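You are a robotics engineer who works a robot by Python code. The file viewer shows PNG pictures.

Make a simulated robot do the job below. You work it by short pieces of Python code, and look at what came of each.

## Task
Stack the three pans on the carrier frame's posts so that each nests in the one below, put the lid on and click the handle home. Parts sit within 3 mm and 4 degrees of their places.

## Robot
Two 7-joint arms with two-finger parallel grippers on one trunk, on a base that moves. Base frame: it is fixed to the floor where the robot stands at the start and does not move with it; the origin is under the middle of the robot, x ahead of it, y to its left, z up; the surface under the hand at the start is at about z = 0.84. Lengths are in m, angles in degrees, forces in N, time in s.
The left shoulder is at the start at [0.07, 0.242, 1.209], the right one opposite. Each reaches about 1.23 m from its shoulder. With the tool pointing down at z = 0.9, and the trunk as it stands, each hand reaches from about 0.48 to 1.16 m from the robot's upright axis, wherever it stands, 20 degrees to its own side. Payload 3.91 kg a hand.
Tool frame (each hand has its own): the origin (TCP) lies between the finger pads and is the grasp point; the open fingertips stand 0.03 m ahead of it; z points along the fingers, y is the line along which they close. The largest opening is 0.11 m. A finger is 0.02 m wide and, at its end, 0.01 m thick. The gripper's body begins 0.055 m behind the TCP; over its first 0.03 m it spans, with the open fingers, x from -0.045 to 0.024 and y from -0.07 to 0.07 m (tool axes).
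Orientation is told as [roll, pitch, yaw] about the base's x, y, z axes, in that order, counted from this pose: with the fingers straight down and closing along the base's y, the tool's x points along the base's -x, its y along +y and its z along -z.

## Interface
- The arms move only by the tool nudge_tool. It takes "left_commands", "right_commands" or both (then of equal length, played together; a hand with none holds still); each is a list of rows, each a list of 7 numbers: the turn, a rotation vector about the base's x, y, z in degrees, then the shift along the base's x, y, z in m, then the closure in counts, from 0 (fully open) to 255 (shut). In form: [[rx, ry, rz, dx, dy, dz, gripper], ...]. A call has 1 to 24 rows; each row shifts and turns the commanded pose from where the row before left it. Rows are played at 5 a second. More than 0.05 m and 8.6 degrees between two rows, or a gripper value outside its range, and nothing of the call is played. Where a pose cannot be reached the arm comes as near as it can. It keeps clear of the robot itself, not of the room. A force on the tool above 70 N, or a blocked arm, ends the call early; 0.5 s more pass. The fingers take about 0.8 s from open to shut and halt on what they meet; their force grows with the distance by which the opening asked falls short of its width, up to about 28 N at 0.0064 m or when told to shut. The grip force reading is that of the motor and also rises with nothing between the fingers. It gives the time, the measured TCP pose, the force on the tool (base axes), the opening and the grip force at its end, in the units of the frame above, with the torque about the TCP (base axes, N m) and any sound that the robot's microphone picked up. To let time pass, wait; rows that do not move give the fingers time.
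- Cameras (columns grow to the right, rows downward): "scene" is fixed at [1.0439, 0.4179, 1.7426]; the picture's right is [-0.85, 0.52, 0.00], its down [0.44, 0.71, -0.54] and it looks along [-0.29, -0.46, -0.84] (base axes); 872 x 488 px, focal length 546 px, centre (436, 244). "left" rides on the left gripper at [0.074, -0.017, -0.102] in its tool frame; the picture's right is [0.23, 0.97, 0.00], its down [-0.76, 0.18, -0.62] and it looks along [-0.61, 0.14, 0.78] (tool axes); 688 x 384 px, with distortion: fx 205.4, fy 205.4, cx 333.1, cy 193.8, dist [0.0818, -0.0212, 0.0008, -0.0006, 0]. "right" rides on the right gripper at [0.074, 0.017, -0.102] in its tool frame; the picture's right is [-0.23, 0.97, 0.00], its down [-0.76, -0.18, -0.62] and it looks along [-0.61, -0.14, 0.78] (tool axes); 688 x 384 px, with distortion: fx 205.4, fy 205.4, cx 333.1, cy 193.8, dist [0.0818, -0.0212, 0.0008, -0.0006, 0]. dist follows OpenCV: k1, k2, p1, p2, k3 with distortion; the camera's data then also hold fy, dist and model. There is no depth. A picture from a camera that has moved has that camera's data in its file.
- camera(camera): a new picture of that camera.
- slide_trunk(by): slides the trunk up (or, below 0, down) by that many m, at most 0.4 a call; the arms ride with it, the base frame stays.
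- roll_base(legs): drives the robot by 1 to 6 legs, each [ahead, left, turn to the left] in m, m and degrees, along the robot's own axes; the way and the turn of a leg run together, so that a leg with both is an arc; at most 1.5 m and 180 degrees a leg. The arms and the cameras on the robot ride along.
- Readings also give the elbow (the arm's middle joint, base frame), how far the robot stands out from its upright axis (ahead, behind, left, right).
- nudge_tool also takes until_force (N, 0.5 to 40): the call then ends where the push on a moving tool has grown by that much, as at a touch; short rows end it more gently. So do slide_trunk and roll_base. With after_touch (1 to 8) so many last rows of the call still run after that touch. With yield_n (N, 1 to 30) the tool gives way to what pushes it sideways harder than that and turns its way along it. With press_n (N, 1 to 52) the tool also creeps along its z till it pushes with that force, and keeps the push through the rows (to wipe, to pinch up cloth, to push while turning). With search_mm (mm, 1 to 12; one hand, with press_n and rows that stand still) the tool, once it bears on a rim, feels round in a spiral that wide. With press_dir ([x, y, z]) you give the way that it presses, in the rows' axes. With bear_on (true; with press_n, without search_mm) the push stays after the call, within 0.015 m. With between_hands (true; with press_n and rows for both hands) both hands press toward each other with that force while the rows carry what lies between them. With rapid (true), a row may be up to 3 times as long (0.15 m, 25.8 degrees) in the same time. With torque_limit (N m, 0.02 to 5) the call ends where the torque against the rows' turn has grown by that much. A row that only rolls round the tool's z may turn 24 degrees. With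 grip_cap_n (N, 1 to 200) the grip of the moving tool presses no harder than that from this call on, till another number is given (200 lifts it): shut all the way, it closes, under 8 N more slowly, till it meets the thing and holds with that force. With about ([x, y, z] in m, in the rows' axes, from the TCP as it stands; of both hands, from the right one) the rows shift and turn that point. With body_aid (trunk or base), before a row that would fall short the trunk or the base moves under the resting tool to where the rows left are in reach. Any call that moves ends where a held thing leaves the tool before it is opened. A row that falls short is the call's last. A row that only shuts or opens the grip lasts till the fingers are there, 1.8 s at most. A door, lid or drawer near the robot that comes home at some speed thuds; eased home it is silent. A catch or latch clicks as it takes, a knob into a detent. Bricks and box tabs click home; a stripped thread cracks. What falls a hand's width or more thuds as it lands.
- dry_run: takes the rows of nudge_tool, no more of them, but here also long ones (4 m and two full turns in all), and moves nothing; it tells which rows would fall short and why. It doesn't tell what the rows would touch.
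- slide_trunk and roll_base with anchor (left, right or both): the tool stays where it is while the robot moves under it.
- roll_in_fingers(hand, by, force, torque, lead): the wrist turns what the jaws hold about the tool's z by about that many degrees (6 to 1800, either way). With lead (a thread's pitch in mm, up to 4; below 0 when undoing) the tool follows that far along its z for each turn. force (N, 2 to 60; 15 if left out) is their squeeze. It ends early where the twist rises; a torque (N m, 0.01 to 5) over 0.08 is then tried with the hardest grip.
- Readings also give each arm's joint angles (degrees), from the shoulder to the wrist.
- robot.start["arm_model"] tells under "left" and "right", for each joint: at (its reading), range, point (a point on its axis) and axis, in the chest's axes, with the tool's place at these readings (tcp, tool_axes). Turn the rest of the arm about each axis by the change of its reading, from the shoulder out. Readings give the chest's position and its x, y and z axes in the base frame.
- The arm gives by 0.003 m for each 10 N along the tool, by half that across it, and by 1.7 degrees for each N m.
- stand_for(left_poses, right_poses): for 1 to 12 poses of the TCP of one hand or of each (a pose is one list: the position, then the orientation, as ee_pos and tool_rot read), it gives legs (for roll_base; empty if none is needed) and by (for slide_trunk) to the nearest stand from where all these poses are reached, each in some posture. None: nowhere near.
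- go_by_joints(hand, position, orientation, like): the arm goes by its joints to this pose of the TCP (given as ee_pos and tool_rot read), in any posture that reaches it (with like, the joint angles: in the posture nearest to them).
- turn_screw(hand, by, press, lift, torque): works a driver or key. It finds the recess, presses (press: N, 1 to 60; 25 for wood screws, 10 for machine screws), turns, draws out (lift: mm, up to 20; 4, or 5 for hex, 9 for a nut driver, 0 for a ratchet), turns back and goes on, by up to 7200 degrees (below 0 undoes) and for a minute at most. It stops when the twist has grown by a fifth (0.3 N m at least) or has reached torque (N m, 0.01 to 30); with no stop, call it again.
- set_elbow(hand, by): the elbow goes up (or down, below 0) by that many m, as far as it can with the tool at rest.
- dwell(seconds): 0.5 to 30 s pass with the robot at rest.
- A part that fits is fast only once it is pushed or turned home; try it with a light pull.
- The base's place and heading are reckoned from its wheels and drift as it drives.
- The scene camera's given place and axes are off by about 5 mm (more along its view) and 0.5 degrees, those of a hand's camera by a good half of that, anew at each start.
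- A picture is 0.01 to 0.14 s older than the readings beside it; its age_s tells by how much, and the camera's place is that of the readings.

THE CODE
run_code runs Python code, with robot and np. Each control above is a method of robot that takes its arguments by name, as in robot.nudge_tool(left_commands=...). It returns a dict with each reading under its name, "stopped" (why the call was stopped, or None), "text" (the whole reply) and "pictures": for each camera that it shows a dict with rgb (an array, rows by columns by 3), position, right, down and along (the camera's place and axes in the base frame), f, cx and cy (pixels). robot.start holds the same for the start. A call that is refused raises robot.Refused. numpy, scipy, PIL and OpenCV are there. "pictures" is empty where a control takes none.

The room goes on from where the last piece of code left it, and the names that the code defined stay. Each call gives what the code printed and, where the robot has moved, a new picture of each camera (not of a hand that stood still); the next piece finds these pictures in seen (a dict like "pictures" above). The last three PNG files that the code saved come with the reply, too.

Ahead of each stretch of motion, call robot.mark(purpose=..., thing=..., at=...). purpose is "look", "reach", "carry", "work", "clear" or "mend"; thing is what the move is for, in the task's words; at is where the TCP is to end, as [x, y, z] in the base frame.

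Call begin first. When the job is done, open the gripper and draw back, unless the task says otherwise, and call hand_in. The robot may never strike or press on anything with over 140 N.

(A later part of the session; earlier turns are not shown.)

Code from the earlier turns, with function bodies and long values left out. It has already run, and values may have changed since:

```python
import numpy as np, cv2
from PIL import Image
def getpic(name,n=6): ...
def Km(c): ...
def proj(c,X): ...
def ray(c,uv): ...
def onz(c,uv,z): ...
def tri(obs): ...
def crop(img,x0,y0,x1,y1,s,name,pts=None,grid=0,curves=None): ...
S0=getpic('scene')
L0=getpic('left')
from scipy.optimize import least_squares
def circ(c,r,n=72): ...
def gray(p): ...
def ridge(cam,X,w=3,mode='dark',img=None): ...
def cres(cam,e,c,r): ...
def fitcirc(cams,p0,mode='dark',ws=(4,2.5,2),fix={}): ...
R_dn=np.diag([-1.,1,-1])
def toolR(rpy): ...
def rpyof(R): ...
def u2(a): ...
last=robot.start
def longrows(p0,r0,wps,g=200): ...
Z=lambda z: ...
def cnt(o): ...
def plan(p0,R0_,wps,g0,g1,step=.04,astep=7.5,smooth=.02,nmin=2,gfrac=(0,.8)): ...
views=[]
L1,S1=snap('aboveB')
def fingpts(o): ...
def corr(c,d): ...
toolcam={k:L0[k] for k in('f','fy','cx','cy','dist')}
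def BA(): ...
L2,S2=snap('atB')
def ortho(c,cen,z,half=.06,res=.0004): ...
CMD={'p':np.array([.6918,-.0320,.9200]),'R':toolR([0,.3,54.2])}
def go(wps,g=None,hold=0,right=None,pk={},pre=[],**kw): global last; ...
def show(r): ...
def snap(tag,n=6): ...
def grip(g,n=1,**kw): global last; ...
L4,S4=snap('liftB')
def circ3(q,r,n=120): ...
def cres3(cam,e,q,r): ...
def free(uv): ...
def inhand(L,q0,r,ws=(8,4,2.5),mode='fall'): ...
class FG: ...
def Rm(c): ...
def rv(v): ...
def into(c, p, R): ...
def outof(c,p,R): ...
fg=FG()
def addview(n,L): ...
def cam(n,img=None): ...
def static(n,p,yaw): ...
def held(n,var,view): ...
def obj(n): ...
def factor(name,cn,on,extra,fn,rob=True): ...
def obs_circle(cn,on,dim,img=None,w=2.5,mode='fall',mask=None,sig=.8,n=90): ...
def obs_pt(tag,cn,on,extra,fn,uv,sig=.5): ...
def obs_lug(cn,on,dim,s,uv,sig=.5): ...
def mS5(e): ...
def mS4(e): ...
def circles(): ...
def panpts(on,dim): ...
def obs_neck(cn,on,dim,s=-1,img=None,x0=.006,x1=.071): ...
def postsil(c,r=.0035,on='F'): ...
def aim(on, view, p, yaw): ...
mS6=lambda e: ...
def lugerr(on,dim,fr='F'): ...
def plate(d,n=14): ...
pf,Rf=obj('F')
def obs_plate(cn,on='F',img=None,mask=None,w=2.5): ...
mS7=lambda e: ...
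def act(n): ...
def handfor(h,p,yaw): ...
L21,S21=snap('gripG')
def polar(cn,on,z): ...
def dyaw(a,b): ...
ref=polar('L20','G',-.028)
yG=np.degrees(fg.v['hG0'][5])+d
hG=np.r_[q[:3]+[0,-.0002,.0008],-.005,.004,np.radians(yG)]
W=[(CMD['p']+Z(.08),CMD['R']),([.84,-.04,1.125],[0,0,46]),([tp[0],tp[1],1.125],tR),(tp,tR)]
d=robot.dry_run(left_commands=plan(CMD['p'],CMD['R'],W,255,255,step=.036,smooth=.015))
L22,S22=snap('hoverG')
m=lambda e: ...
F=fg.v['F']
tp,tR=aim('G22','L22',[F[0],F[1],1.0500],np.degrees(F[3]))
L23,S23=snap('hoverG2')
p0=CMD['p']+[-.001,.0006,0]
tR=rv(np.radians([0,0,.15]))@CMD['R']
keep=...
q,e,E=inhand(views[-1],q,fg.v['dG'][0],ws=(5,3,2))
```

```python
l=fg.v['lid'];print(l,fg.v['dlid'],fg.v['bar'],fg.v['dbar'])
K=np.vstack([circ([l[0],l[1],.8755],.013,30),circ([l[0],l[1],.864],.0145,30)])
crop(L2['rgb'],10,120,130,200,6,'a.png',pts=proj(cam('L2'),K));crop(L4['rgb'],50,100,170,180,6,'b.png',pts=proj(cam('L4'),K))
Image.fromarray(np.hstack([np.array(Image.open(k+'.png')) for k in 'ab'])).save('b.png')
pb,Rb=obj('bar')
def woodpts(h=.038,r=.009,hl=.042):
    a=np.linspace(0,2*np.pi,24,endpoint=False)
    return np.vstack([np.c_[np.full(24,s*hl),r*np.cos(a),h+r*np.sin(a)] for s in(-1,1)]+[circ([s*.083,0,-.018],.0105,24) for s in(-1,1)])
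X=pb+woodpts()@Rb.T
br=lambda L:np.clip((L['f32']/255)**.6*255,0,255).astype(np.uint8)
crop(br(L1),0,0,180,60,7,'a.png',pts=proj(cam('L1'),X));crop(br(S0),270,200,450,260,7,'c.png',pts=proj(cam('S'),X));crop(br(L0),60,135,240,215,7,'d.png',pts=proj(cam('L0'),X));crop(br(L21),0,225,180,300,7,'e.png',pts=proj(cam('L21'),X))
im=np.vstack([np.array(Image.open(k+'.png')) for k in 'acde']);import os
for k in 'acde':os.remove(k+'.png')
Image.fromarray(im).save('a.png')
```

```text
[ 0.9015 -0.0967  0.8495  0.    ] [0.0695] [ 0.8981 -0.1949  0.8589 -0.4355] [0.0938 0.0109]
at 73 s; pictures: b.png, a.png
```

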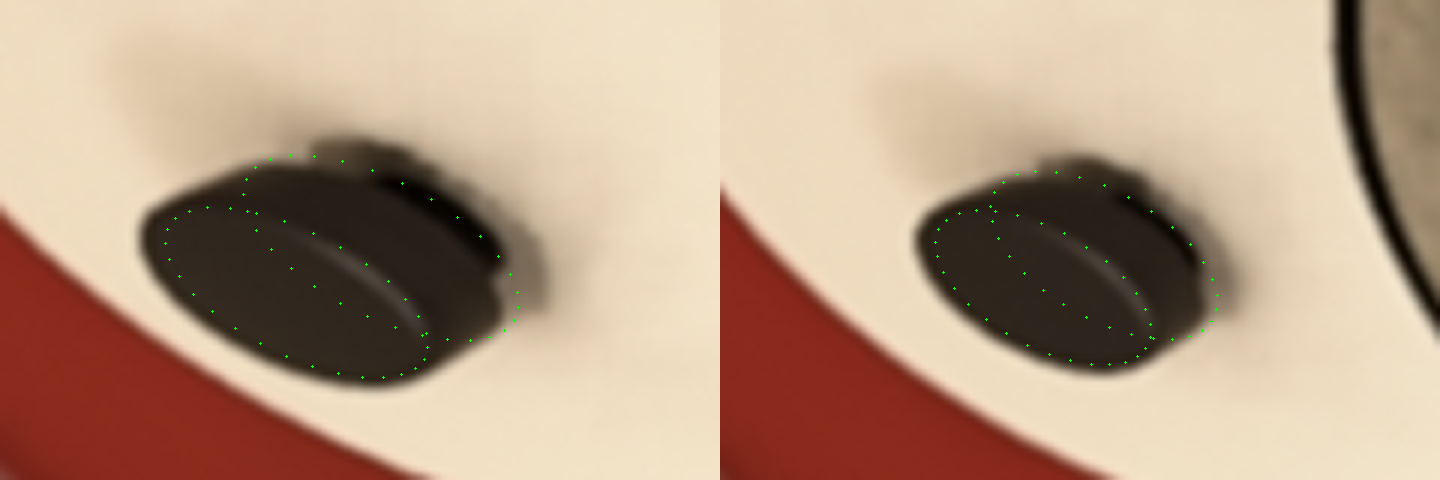

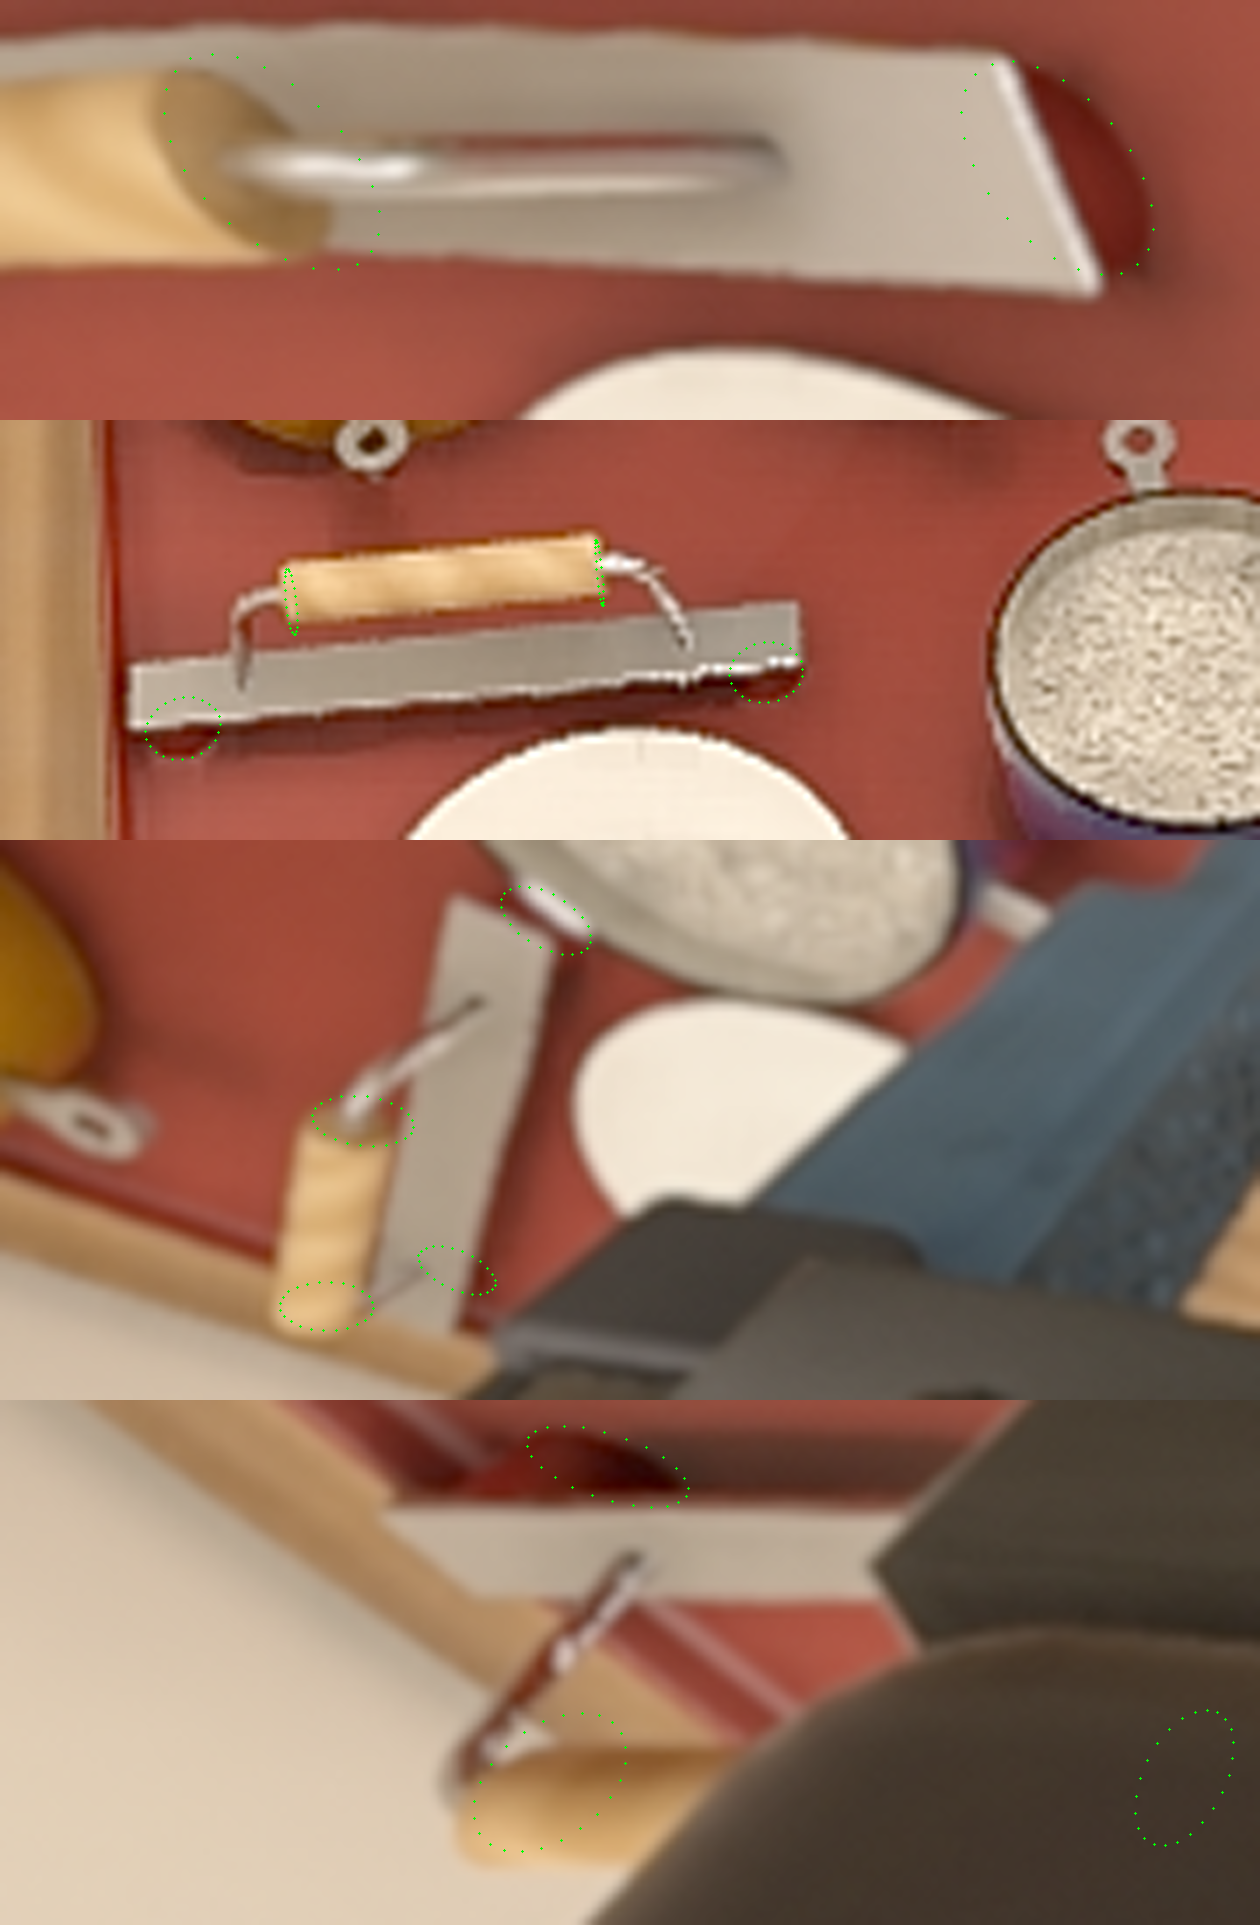

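```python
CMD['p']=np.array([keep['p'][0],keep['p'][1],1.0188]);CMD['R']=keep['R']
robot.mark(purpose='clear',thing='green pan (largest)',at=[.99,.14,1.09])
go([(CMD['p']+Z(.035),CMD['R']),([.99,.14,1.09],[0,0,32])],g=cnt(.022),pre=[[0,0,0,0,0,0,cnt(.022)]],pk=dict(smooth=.008))
L26,S26=snap('afterG');addview('L26',L26);static('Gs',[*fg.v['F'][:2],.998],52.3)
for i in range(2):
    obs_circle('L26','Gs','dG',mask=lambda e:(e[:,0]<280)|(e[:,1]<136),w=4);obs_circle('S','Gs','dG',S26,mask=lambda e:e[:,1]>372);obs_plate('L26',mask=lambda e:((e[:,0]>305)&(e[:,1]<60)));fg.solve()
print(fg.v['Gs'],fg.v['Ys'],fg.v['Bs'],fg.v['F']);act('L26')
crop(L26['rgb'],150,0,400,220,5,'b.png',pts=proj(cam('L26'),panpts('Gs','dG')),grid=10)
assert abs(fg.v['Gs'][2]-.9985)<.0025
l=fg.v['lid']
robot.mark(purpose='reach',thing='lid',at=[float(l[0]),float(l[1]),.891])
go([([.915,-.045,1.08],[0,0,-15]),([l[0],l[1],.99],[0,0,-30]),([l[0],l[1],.93],[0,0,-30])],g=cnt(.052))
L27,S27=snap('aboveLid');addview('L27',L27)
mF=lambda e:(e[:,1]<125)|(e[:,0]<255)|(e[:,0]>415)
for w in(4,3):obs_circle('L27','lid','dlid',w=w,mask=mF);fg.solve()
act('L27');print(fg.v['lid'])
l=fg.v['lid'];K=np.vstack([circ([l[0],l[1],.876],.0135,30),circ(l[:3],fg.v['dlid'][0])])
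crop(L27['rgb'],120,0,460,230,4,'a.png',pts=proj(cam('L27'),K),grid=10)
```

```text
6 rows; cmd [0.99 0.14 1.09] [ 0.  0. 32.] stop: None 
   pos [0.989, 0.1411, 1.0889] rot [0.3, 0.1, 31.8] F [-0.5, 0.8, -0.4] T [0.05, -0.04, 0.0] open 0.0224 grip 0.0 {}
[1.0525 0.1075 0.9977 0.9128] [1.0524 0.1082 0.9523 0.9128] [1.0519 0.1086 0.9014 0.9128] [1.0527 0.109  1.0275 0.9143]
L26 actual [0.9893 0.1409 1.0886] [ 0.32 -0.01 31.79] act-cmd mm [-0.7  0.9 -1.4] [ 0.32 -0.01 -0.21]
13 rows; cmd [ 0.9015 -0.0967  0.93  ] [  0.   0. -30.] stop: None 
   pos [0.9001, -0.0968, 0.9279] rot [0.1, -0.2, -30.4] F [0.4, 0.5, -0.3] T [0.0, -0.02, -0.03] open 0.0506 grip 0.0 {}
L27 actual [ 0.8992 -0.0967  0.9284] [  0.14  -0.17 -30.31] act-cmd mm [-2.3 -0.  -1.6] [ 0.14 -0.17 -0.31]
[ 0.9013 -0.0973  0.8503  0.    ]
at 78 s; pictures: scene, left, b.png, a.png
```

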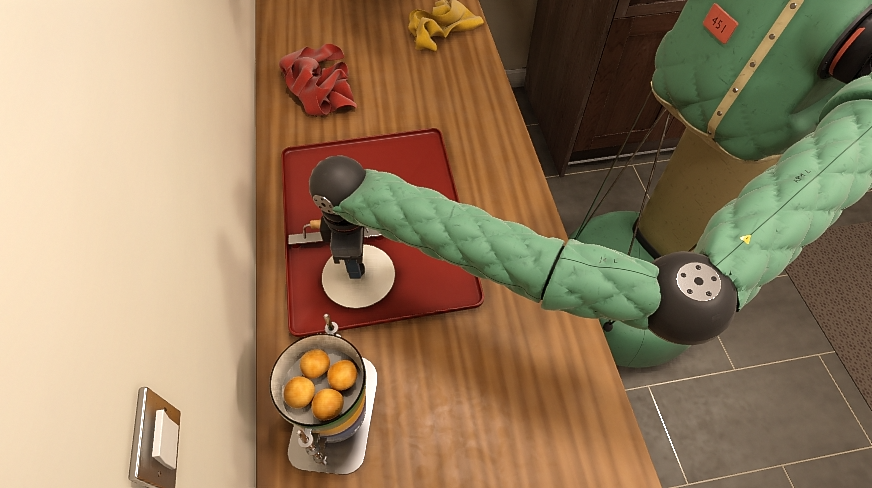

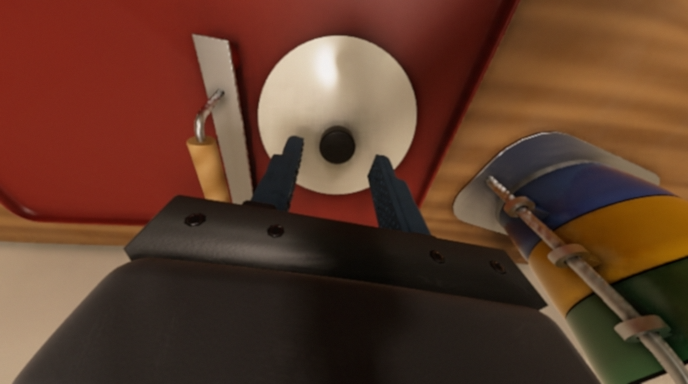

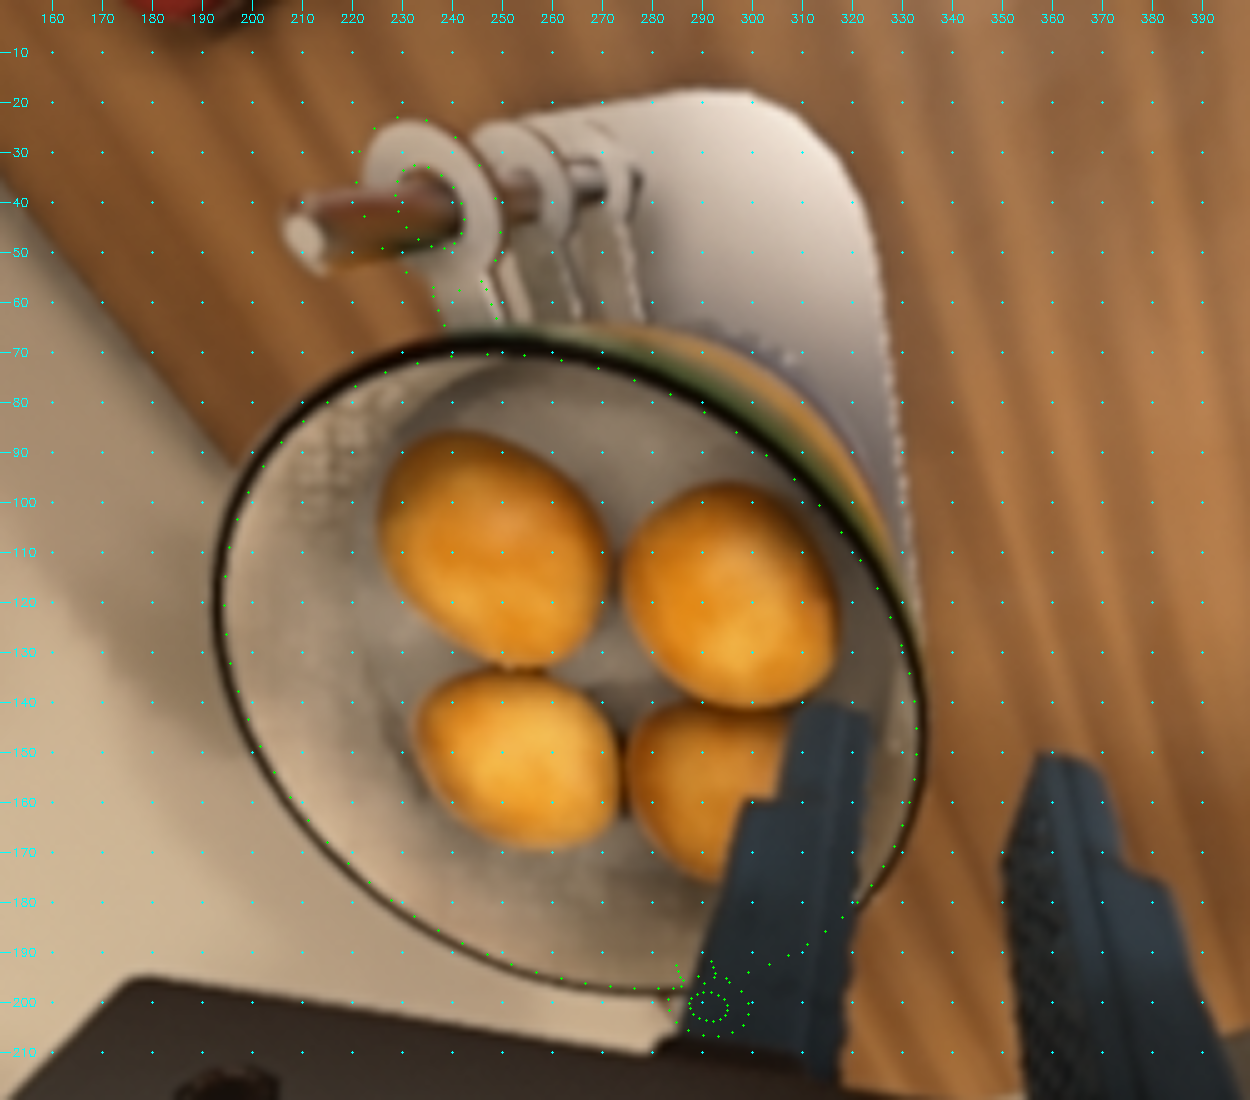

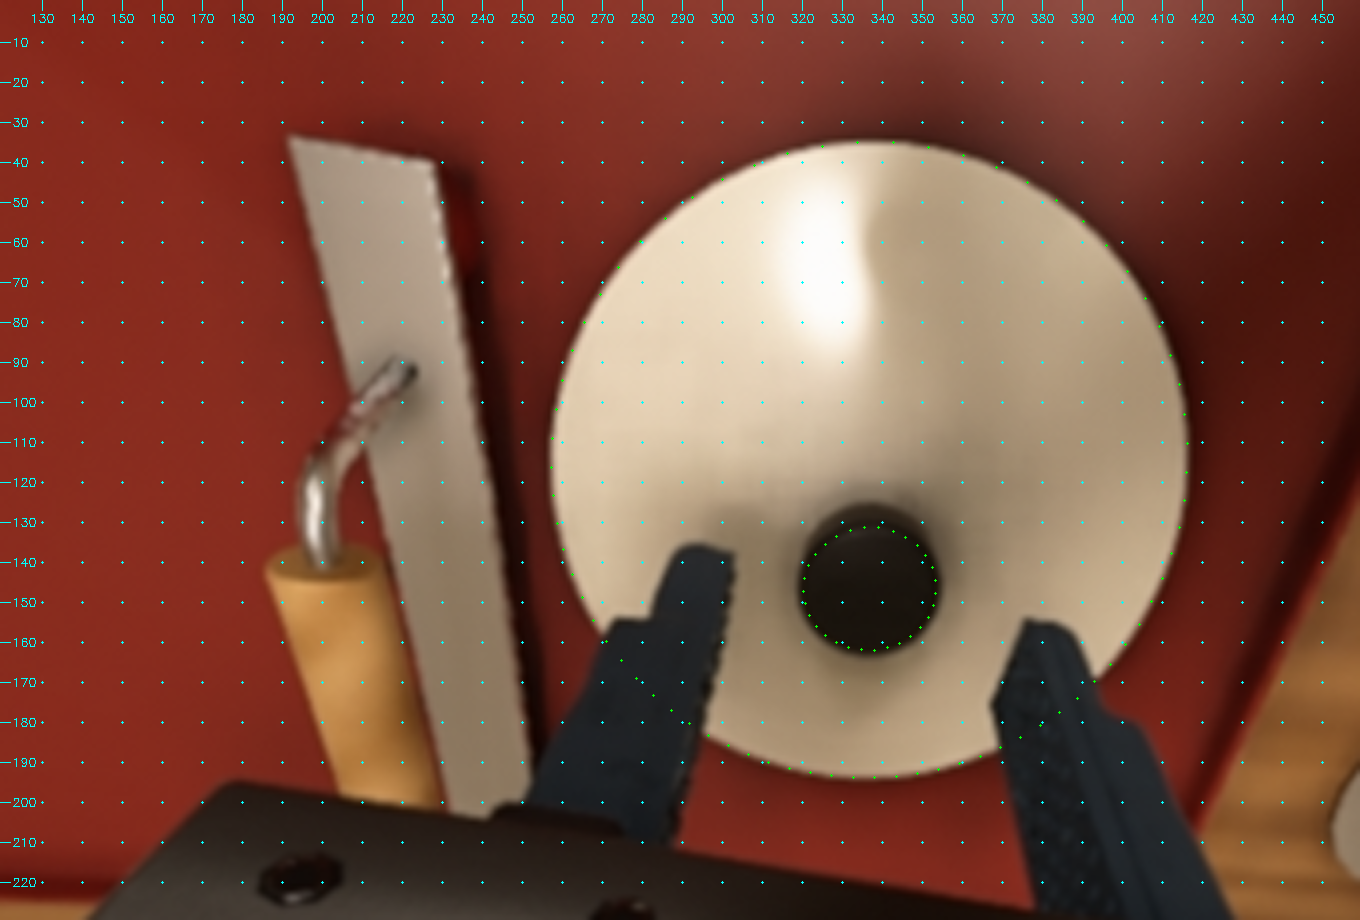

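```python
obs_pt('bar_c1','L27','bar',['dbar'],lambda d:[-d[0],-d[1],0],(191.5,33.3),.7);obs_pt('bar_c2','L27','bar',['dbar'],lambda d:[-d[0],d[1],0],(228.3,39.8),.7)
obs_pt('flat','L26','F',['sp','tip'],lambda sp,t:[-sp[0],0,t[0]],(210.4,47.4),.5)
fg.solve();p,R=act('L27');l=fg.v['lid'];print(l,fg.v['H'])
tp=CMD['p']+np.array([l[0],l[1],.8915])-p;tp[0]-=.0005;keep={'p':tp,'R':CMD['R']}
go([(tp,CMD['R'])],pk=dict(step=.006),until_force=4)
if last['stopped']: CMD['p']=CMD['p'];tp=CMD['p']+Z(.001)
L28,S28=snap('atLid');TC=cam('T')
def inlid(L,q0,ws=(6,3,2)):
    c=dict(TC,f32=L['f32']);q=np.array(q0,float);r=fg.v['dlid'][0]
    for w in ws:
        e=ridge(c,circ3(q,r),w,'fall');e=e[free(e)&((e[:,1]<125)|(e[:,0]<250)|(e[:,0]>420))]
        s=least_squares(lambda q:cres3(c,e,q,r),q,loss='cauchy',f_scale=.4,x_scale=[.001]*3+[.01]*2);q=s.x
    print('lid in hand',q[:3],np.degrees(q[3:]),np.median(np.abs(s.fun)));return q
q=inlid(L28,[0,0,.041,0,0])
assert np.abs(q[:2]).max()<.004
go([(tp+CMD['R']@[q[0],q[1],0],CMD['R'])],g=255,hold=3,pk=dict(gfrac=(0,.5)))
L29,S29=snap('gripLid');q=inlid(L29,q)
```

```text
L27 actual [ 0.8992 -0.0968  0.9284] [  0.14  -0.16 -30.3 ] act-cmd mm [-2.3 -0.1 -1.6] [ 0.14 -0.16 -0.3 ]
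[ 0.9013 -0.0973  0.8502 -0.    ] [-0.0031  0.0022  0.0004  0.0017  0.0017  0.0031]
9 rows; cmd [ 0.9032 -0.0973  0.8931] [  0.   0. -30.] stop: None 
   pos [0.9023, -0.0979, 0.8914] rot [0.1, -0.2, -30.3] F [-0.7, 0.0, 0.4] T [-0.01, -0.05, 0.01] open 0.0506 grip 0.0 {}
lid in hand [ 0.0005 -0.0008  0.0409] [0.2474 0.2438] 0.08950243555864701
5 rows; cmd [ 0.9023 -0.0977  0.8931] [  0.   0. -30.] stop: None 
   pos [0.9014, -0.0973, 0.8916] rot [0.3, 0.0, -30.3] F [-0.2, 0.2, 0.0] T [-0.02, -0.03, -0.01] open 0.0285 grip 28.2 {'left_mean force': [0.16, -0.11, -0.08], 'right_mean force': [-0.13, 0.13, 0.01]}
lid in hand [-0.     -0.      0.0411] [0.4169 0.1326] 0.07414052749655788
at 82 s; pictures: scene, left
```

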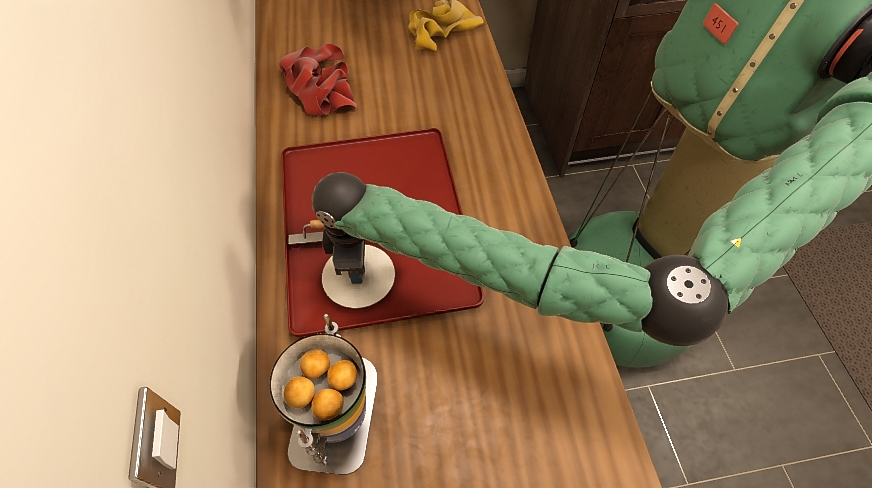

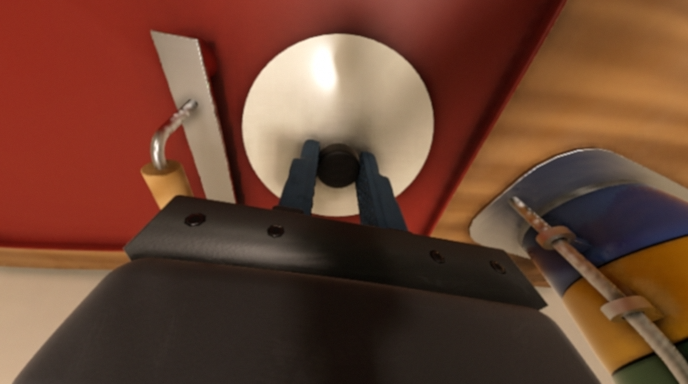

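```python
Gs=fg.v['Gs'];robot.mark(purpose='carry',thing='lid',at=[float(Gs[0]),float(Gs[1]),1.042])
tp=np.array([Gs[0],Gs[1]-.001,1.064]);tR=toolR([-.1,.1,-30])
W=[([.912,-.083,1.06],tR),([.95,-.03,1.115],tR),([tp[0],tp[1],1.112],tR),(tp,tR)]
d=robot.dry_run(left_commands=plan(CMD['p'],CMD['R'],W,255,255,step=.036,smooth=.01));print(d['text']);assert 'every row' in d['text']
go(W,pk=dict(step=.036,smooth=.01),hold=2)
L30,S30=snap('hoverLid');q=inlid(L30,q)
addview('L30',L30);fg.var('hL',np.r_[q,0],[.01]*3+[.1]*3);held('lid30','hL','L30')
obs_circle('L30','lid30','dlid',mask=lambda e:(e[:,1]<125)|(e[:,0]<262)|(e[:,0]>412));fg.solve()
def lidpts(on):p,R=obj(on);return p+circ([0,0,0],fg.v['dlid'][0])@R.T
pf,Rf=obj('F');tips=np.array([pf+Rf@[s*fg.v['sp'][0],0,fg.v['tip'][0]] for s in(-1,1)])
crop(L30['rgb'],180,0,500,230,4,'a.png',pts=proj(cam('L30'),np.vstack([lidpts('lid30'),tips,circ(Gs[:3],fg.v['dG'][0])])),grid=10)
crop(S30['rgb'],250,310,385,460,7,'b.png',pts=proj(cam('S'),lidpts('lid30')),grid=10)
print(obj('lid30')[0],Gs,proj(cam('L30'),tips))
```

```text
left hand would fall short: row 13, 14 (row 13: joint 7 at its end (1 is at the shoulder); short by 0.033 m and 0.0 degrees; another posture of the arm reaches the last pose; with body_aid the robot looks for a place from which the rows are in reach)
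Traceback (most recent call last):
  File "code43", line 5, in <module>
    d=robot.dry_run(left_commands=plan(CMD['p'],CMD['R'],W,255,255,step=.036,smooth=.01));print(d['text']);assert 'every row' in d['text']
                                                                                                                  ^^^^^^^^^^^^^^^^^^^^^^^^
AssertionError
at 82 s; pictures: scene
```

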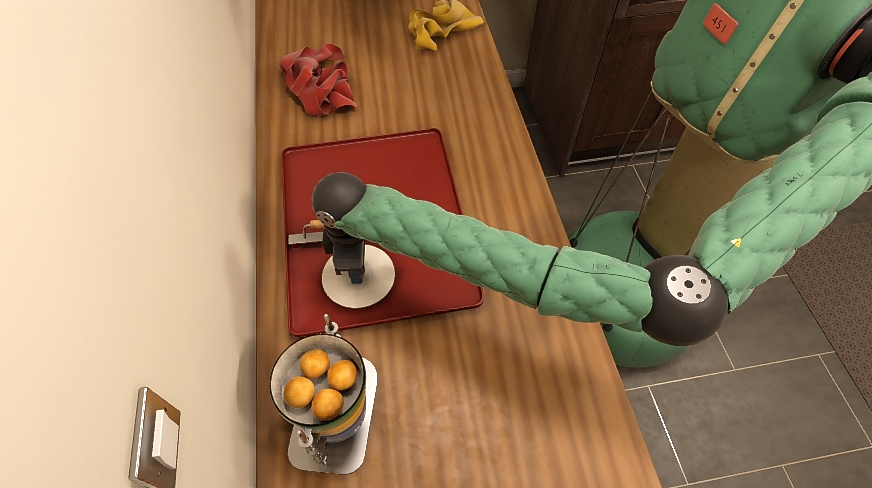

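```python
tR=toolR([-.1,.1,-5])
W=[([.912,-.083,1.06],[0,0,-20]),([.95,-.03,1.115],[0,0,-13]),([tp[0],tp[1],1.112],tR),(tp,tR)]
d=robot.dry_run(left_commands=plan(CMD['p'],CMD['R'],W,255,255,step=.036,smooth=.01)+[[0,0,0,0,0,-.025,255]]);print(d['text']);assert 'every row' in d['text']
go(W,pk=dict(step=.036,smooth=.01),hold=2);print(last['left_joint angles'])
L30,S30=snap('hoverLid');q=inlid(L30,q)
addview('L30',L30);fg.var('hL',np.r_[q,0],[.01]*3+[.1]*3);held('lid30','hL','L30')
obs_circle('L30','lid30','dlid',mask=lambda e:(e[:,1]<125)|(e[:,0]<262)|(e[:,0]>412));fg.solve()
def lidpts(on):p,R=obj(on);return p+circ([0,0,0],fg.v['dlid'][0])@R.T
pf,Rf=obj('F');tips=np.array([pf+Rf@[s*fg.v['sp'][0],0,fg.v['tip'][0]] for s in(-1,1)])
crop(L30['rgb'],180,0,500,230,4,'a.png',pts=proj(cam('L30'),np.vstack([lidpts('lid30'),tips,circ(Gs[:3],fg.v['dG'][0])])),grid=10)
crop(S30['rgb'],250,310,385,460,7,'b.png',pts=proj(cam('S'),lidpts('lid30')),grid=10)
print(obj('lid30')[0],Gs,proj(cam('L30'),tips))
```

```text
every row is in reach
18 rows; cmd [1.0522 0.1062 1.064 ] [-0.1  0.1 -5. ] stop: None 
   pos [1.0515, 0.1063, 1.0631] rot [0.2, -0.1, -5.1] F [-0.6, -0.7, -1.2] T [0.0, 0.01, 0.02] open 0.0285 grip 27.8 {'left_mean force': [0.54, 0.45, -1.43], 'right_mean force': [0.0, 0.19, -0.3]}
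[90.6, 15.1, -84.0, 48.0, -93.9, 94.4, -152.4]
lid in hand [-0.0001 -0.      0.0414] [0.472  0.5726] 0.09728683838530038
[1.0519 0.1066 1.0219] [1.0522 0.1072 0.9987 0.9128] [[233.6578  58.72  ]
 [401.8791 216.1964]]
at 86 s; pictures: scene, left, a.png, b.png
```

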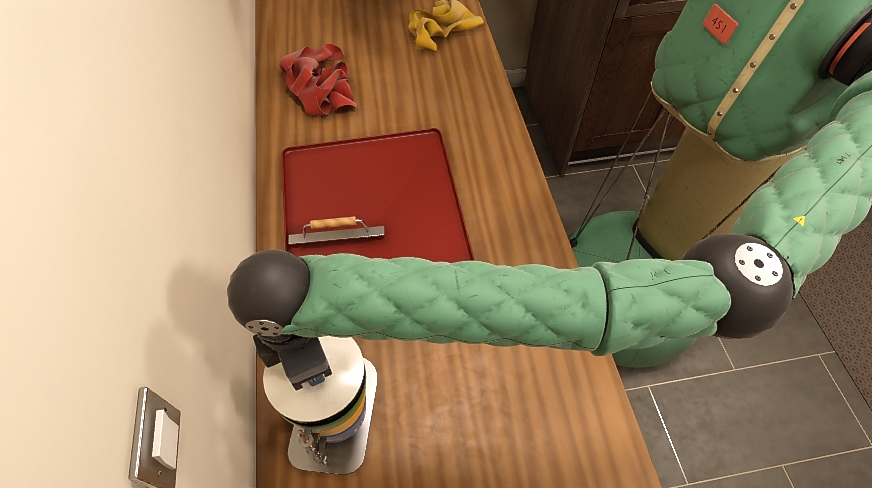

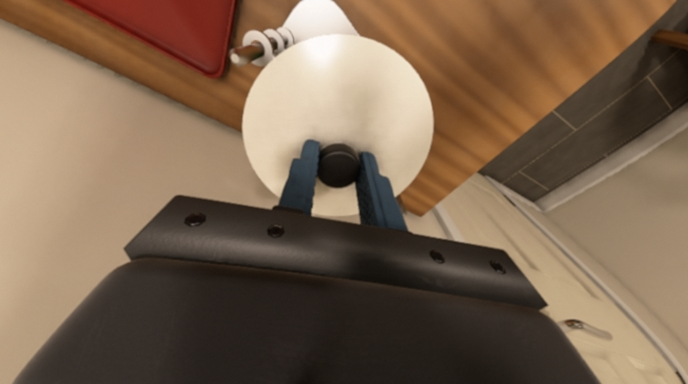

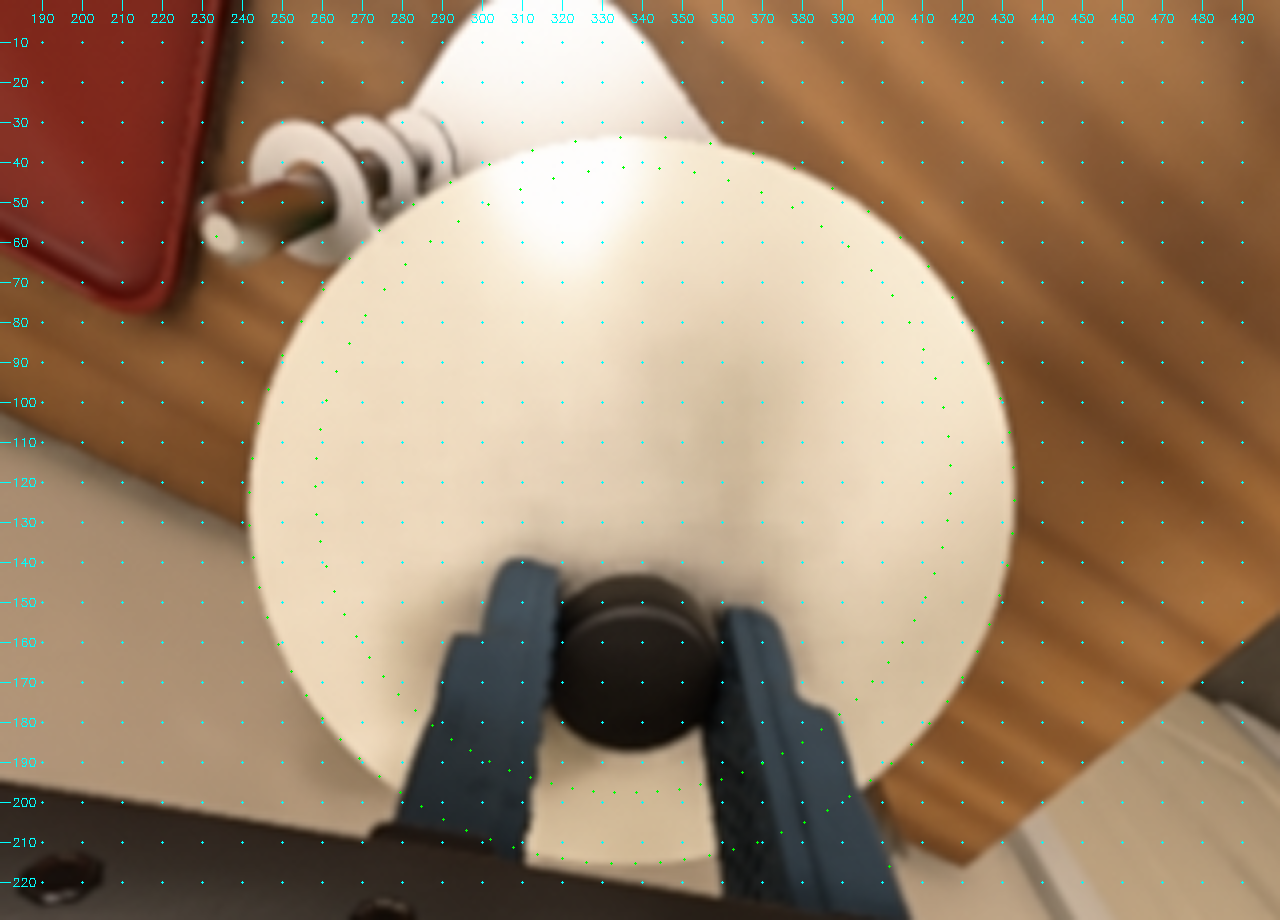

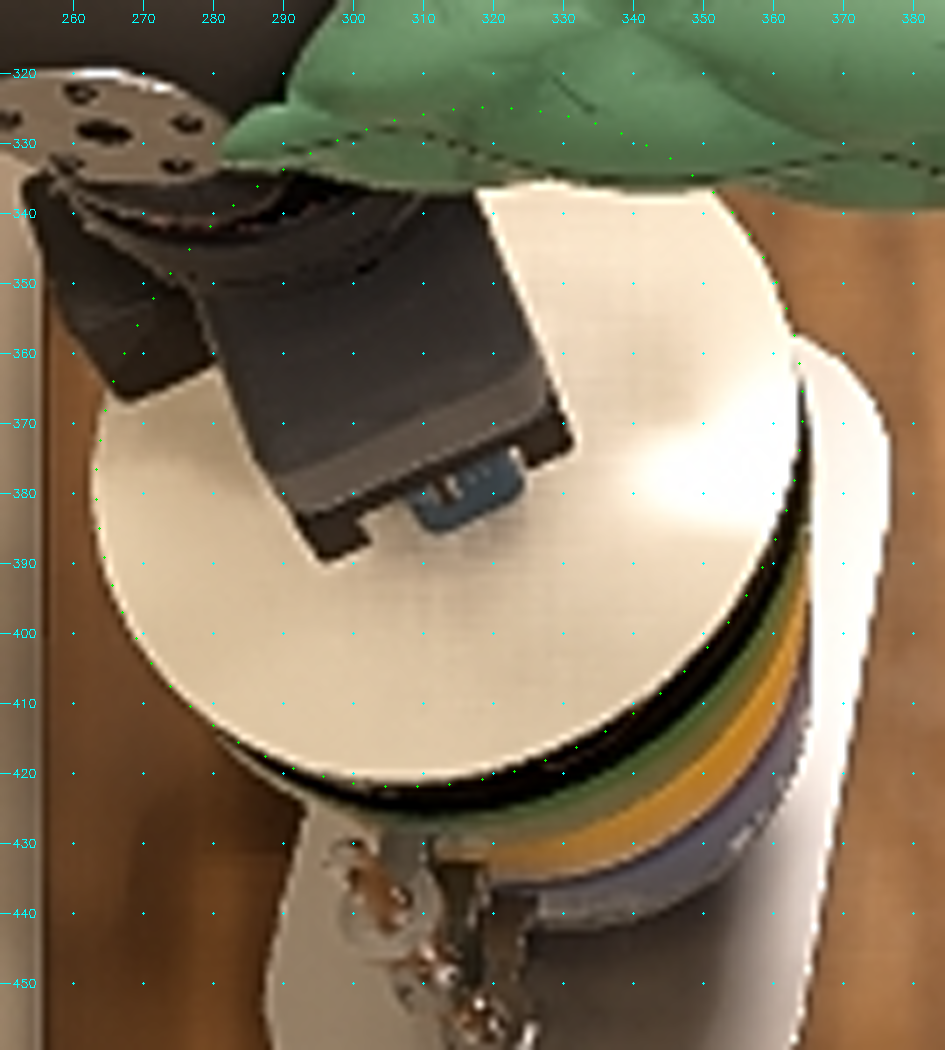

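```python
obs_pt('flat','L30','F',['sp','tip'],lambda sp,t:[-sp[0],0,t[0]],(234.3,58),.5)
for i in range(2):
    obs_circle('S','lid30','dlid',S30,mask=lambda e:(e[:,1]>370)|((e[:,0]>352)&(e[:,1]<355)));obs_plate('L30',mask=lambda e:(e[:,1]<24));fg.solve()
Gs=fg.v['Gs'];print(obj('lid30')[0],rpyof(obj('lid30')[1]@R_dn),Gs,fg.v['F']);act('L30')
yw=rpyof(obj('lid30')[1]@R_dn)[2]
tp,tR=aim('lid30','L30',[Gs[0],Gs[1],1.015],yw);print(tp,rpyof(tR));keep={'p':tp,'R':tR}
go([(tp,tR),(tp-Z(.02),tR)],pk=dict(step=.002,smooth=0),until_force=5)
L31,S31=snap('seatLid');q=inlid(L31,q)
addview('L31',L31);fg.var('hL2',np.r_[q,0],[.01]*3+[.1]*3);held('lid31','hL2','L31')
for i in range(2):
    obs_circle('L31','lid31','dlid',mask=lambda e:(e[:,1]<125)|(e[:,0]<262)|(e[:,0]>412));obs_circle('S','lid31','dlid',S31,mask=lambda e:(e[:,1]>380)|((e[:,0]>352)&(e[:,1]<355)));fg.solve()
print(obj('lid31')[0],rpyof(obj('lid31')[1]@R_dn),fg.v['Gs'])
crop(S31['rgb'],250,310,385,460,7,'b.png',pts=proj(cam('S'),lidpts('lid31')),grid=10)
```

```text
[1.0522 0.1061 1.022 ] [ 0.119   0.1079 -5.082 ] [1.0522 0.1074 0.9985 0.9128] [1.0524 0.1085 1.0279 0.9143]
L30 actual [1.0519 0.1061 1.0634] [ 0.19 -0.14 -5.08] act-cmd mm [-0.2 -0.1 -0.6] [ 0.29 -0.24 -0.08]
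[1.0521 0.1076 1.057 ] [-0.2191 -0.0077 -5.    ]
16 rows; cmd [1.0536 0.1078 1.0433] [ 0.2 -0.1 -5.1] stop: stopped in row 14 (left hand): the force on the tool changed by as much as was asked; the commanded pose now lies on the row's line, as far along as the tool got 
   pos [1.0536, 0.1078, 1.0433] rot [0.2, -0.1, -5.1] F [0.5, -0.1, -1.5] T [-0.01, 0.01, 0.01] open 0.0285 grip 27.7 {}
lid in hand [-0.     -0.      0.0412] [0.5299 0.5875] 0.0938592002999882
[1.0525 0.1078 1.0027] [-0.1181  0.2495 -5.1407] [1.0524 0.1073 0.9985 0.9128]
at 89 s; pictures: scene, left, b.png
```

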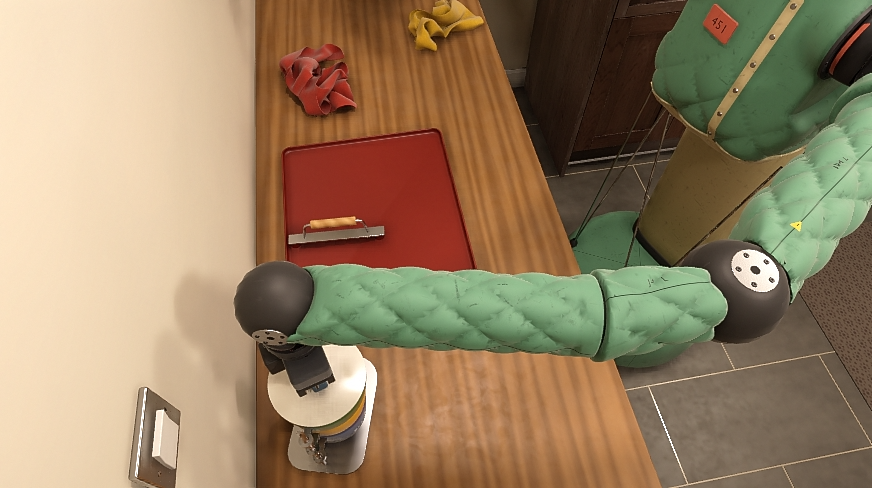

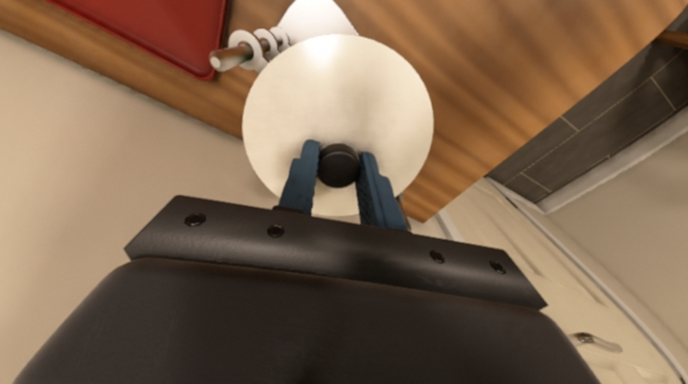

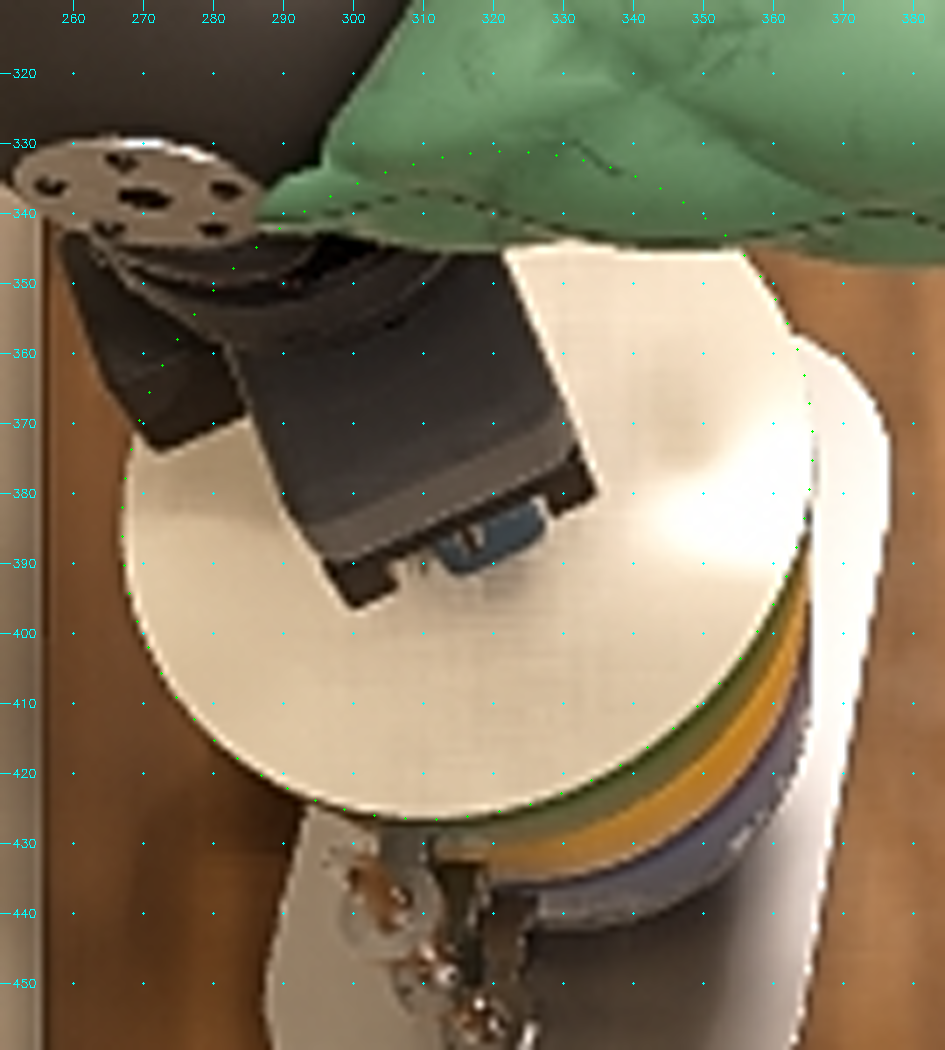

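```python
robot.mark(purpose='work',thing='lid',at=[1.0524,.1075,1.042])
last=robot.nudge_tool(left_commands=[[0,0,0,0,0,0,255]]*5,press_n=12);show(last)
L32,S32=snap('pressLid');q=inlid(L32,q)
addview('L32',L32);fg.var('hL3',np.r_[q,0],[.01]*3+[.1]*3);held('lid32','hL3','L32')
for i in range(2):
    obs_circle('L32','lid32','dlid',mask=lambda e:(e[:,1]<125)|(e[:,0]<262)|(e[:,0]>412));obs_circle('S','lid32','dlid',S32,mask=lambda e:(e[:,1]>380)|((e[:,0]>352)&(e[:,1]<355)));fg.solve()
print(obj('lid32')[0],rpyof(obj('lid32')[1]@R_dn),fg.v['Gs'])
crop(S32['rgb'],250,310,385,460,7,'b.png',pts=proj(cam('S'),lidpts('lid32')),grid=10)
```

```text
stop: None 
   pos [1.0533, 0.1077, 1.0432] rot [0.2, -0.2, -5.1] F [-0.4, -0.1, 11.9] T [0.08, -0.04, 0.03] open 0.0285 grip 27.8 {'left_mean force': [0.46, 0.22, 9.84], 'right_mean force': [0.05, 0.01, -0.06]}
lid in hand [ 0.0001 -0.      0.0412] [0.4506 0.6135] 0.07544775232192785
[1.0523 0.1076 1.0019] [-0.0981  0.2257 -5.087 ] [1.0524 0.1073 0.9985 0.9128]
at 90 s; pictures: scene, b.png
```

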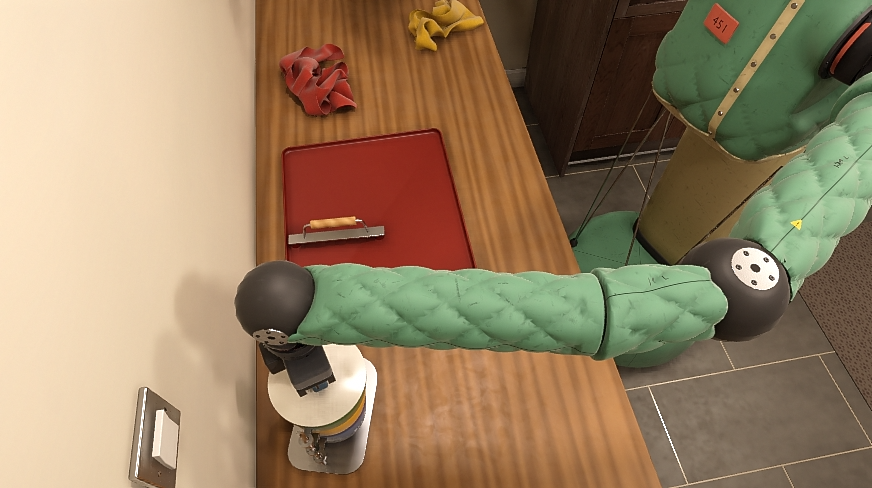

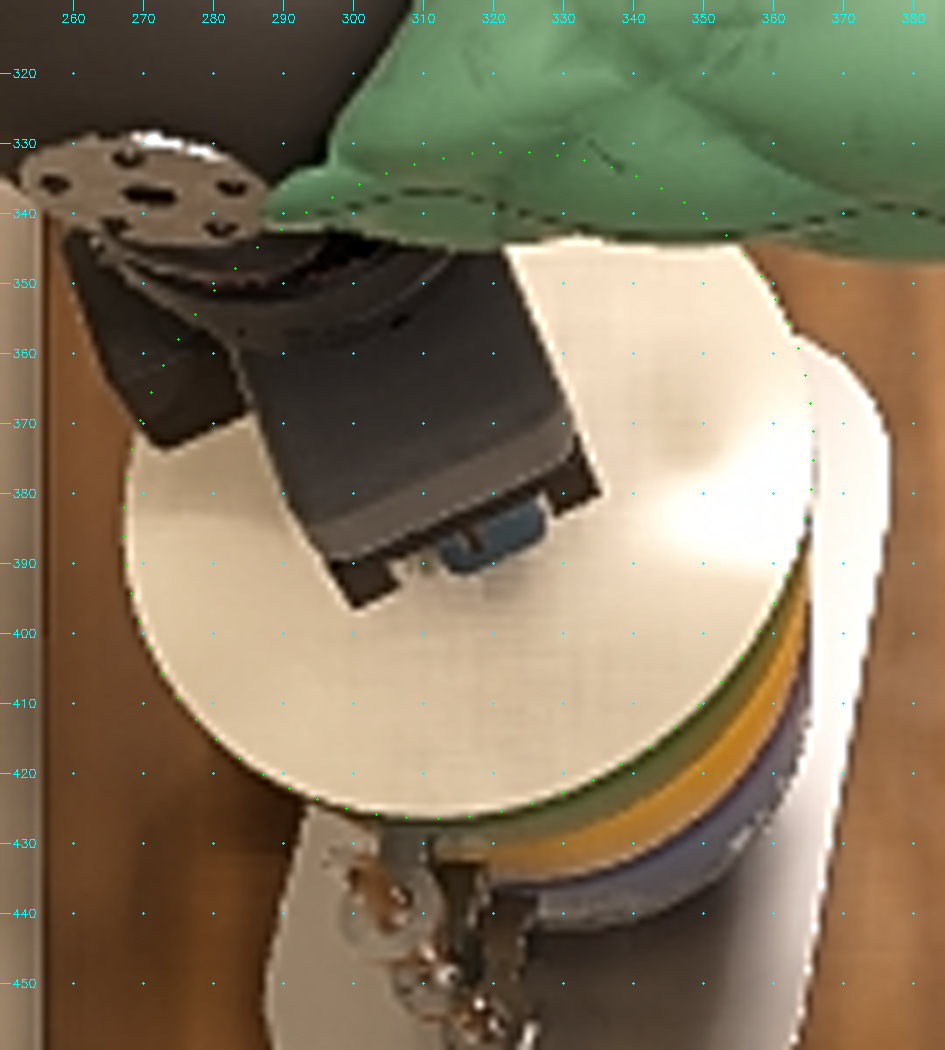

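```python
CMD['p']=np.array([keep['p'][0],keep['p'][1],1.0435]);CMD['R']=keep['R']
b=fg.v['bar'];yb=float(np.degrees(b[3]));print(b,yb)
pre=[[0,0,0,0,0,.0035,255],[0,0,0,0,0,0,cnt(.044)]]
W1=[(CMD['p']+Z(.05),CMD['R'])]
W2=[([.92,-.13,1.08],[0,0,-20]),([b[0],b[1],1.0],[0,0,yb+.3]),([b[0],b[1],.955],[0,0,yb+.3])]
d=robot.dry_run(left_commands=pre+plan(CMD['p'],CMD['R'],W1+W2,150,150));print(d['text']);assert 'every row' in d['text']
robot.mark(purpose='clear',thing='lid',at=list(map(float,W1[0][0])))
go(W1,g=cnt(.044),pre=pre)
L33,S33=snap('afterLid')
robot.mark(purpose='reach',thing='handle',at=[float(b[0]),float(b[1]),.911])
go(W2)
L34,S34=snap('aboveH');addview('L34',L34);act('L34')
def barpts(on):
    p,R=obj(on);a,w=fg.v['dbar'];X=[[x,s*w,0] for x in np.linspace(-a,a,40) for s in(-1,1)]+[[s*a,y,0] for y in np.linspace(-w,w,6) for s in(-1,1)]
    return p+np.vstack([X,woodpts(.04,.008)[:48]])@R.T
crop(L34['rgb'],230,0,460,230,4,'a.png',pts=proj(cam('L34'),barpts('bar')),grid=10)
crop(L34['rgb'],440,120,688,384,4,'b.png')
```

```text
[ 0.898  -0.1953  0.8597 -0.4343] -24.886115562935856
every row is in reach
5 rows; cmd [1.0521 0.1076 1.0935] [-0.22 -0.01 -5.  ] stop: None 
   pos [1.0517, 0.1079, 1.0915] rot [0.3, -0.2, -5.1] F [0.0, -0.3, 0.4] T [0.05, 0.02, -0.01] open 0.0436 grip 0.0 {}
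13 rows; cmd [ 0.898  -0.1953  0.955 ] [  0.     0.   -24.59] stop: None 
   pos [0.897, -0.1957, 0.9526] rot [0.2, -0.3, -25.1] F [0.3, 0.2, -0.8] T [0.0, -0.02, 0.0] open 0.0436 grip 0.2 {}
L34 actual [ 0.8968 -0.1964  0.9528] [  0.2   -0.29 -25.07] act-cmd mm [-1.2 -1.1 -2.2] [ 0.2  -0.29 -0.48]
at 96 s; pictures: scene, left, a.png, b.png
```

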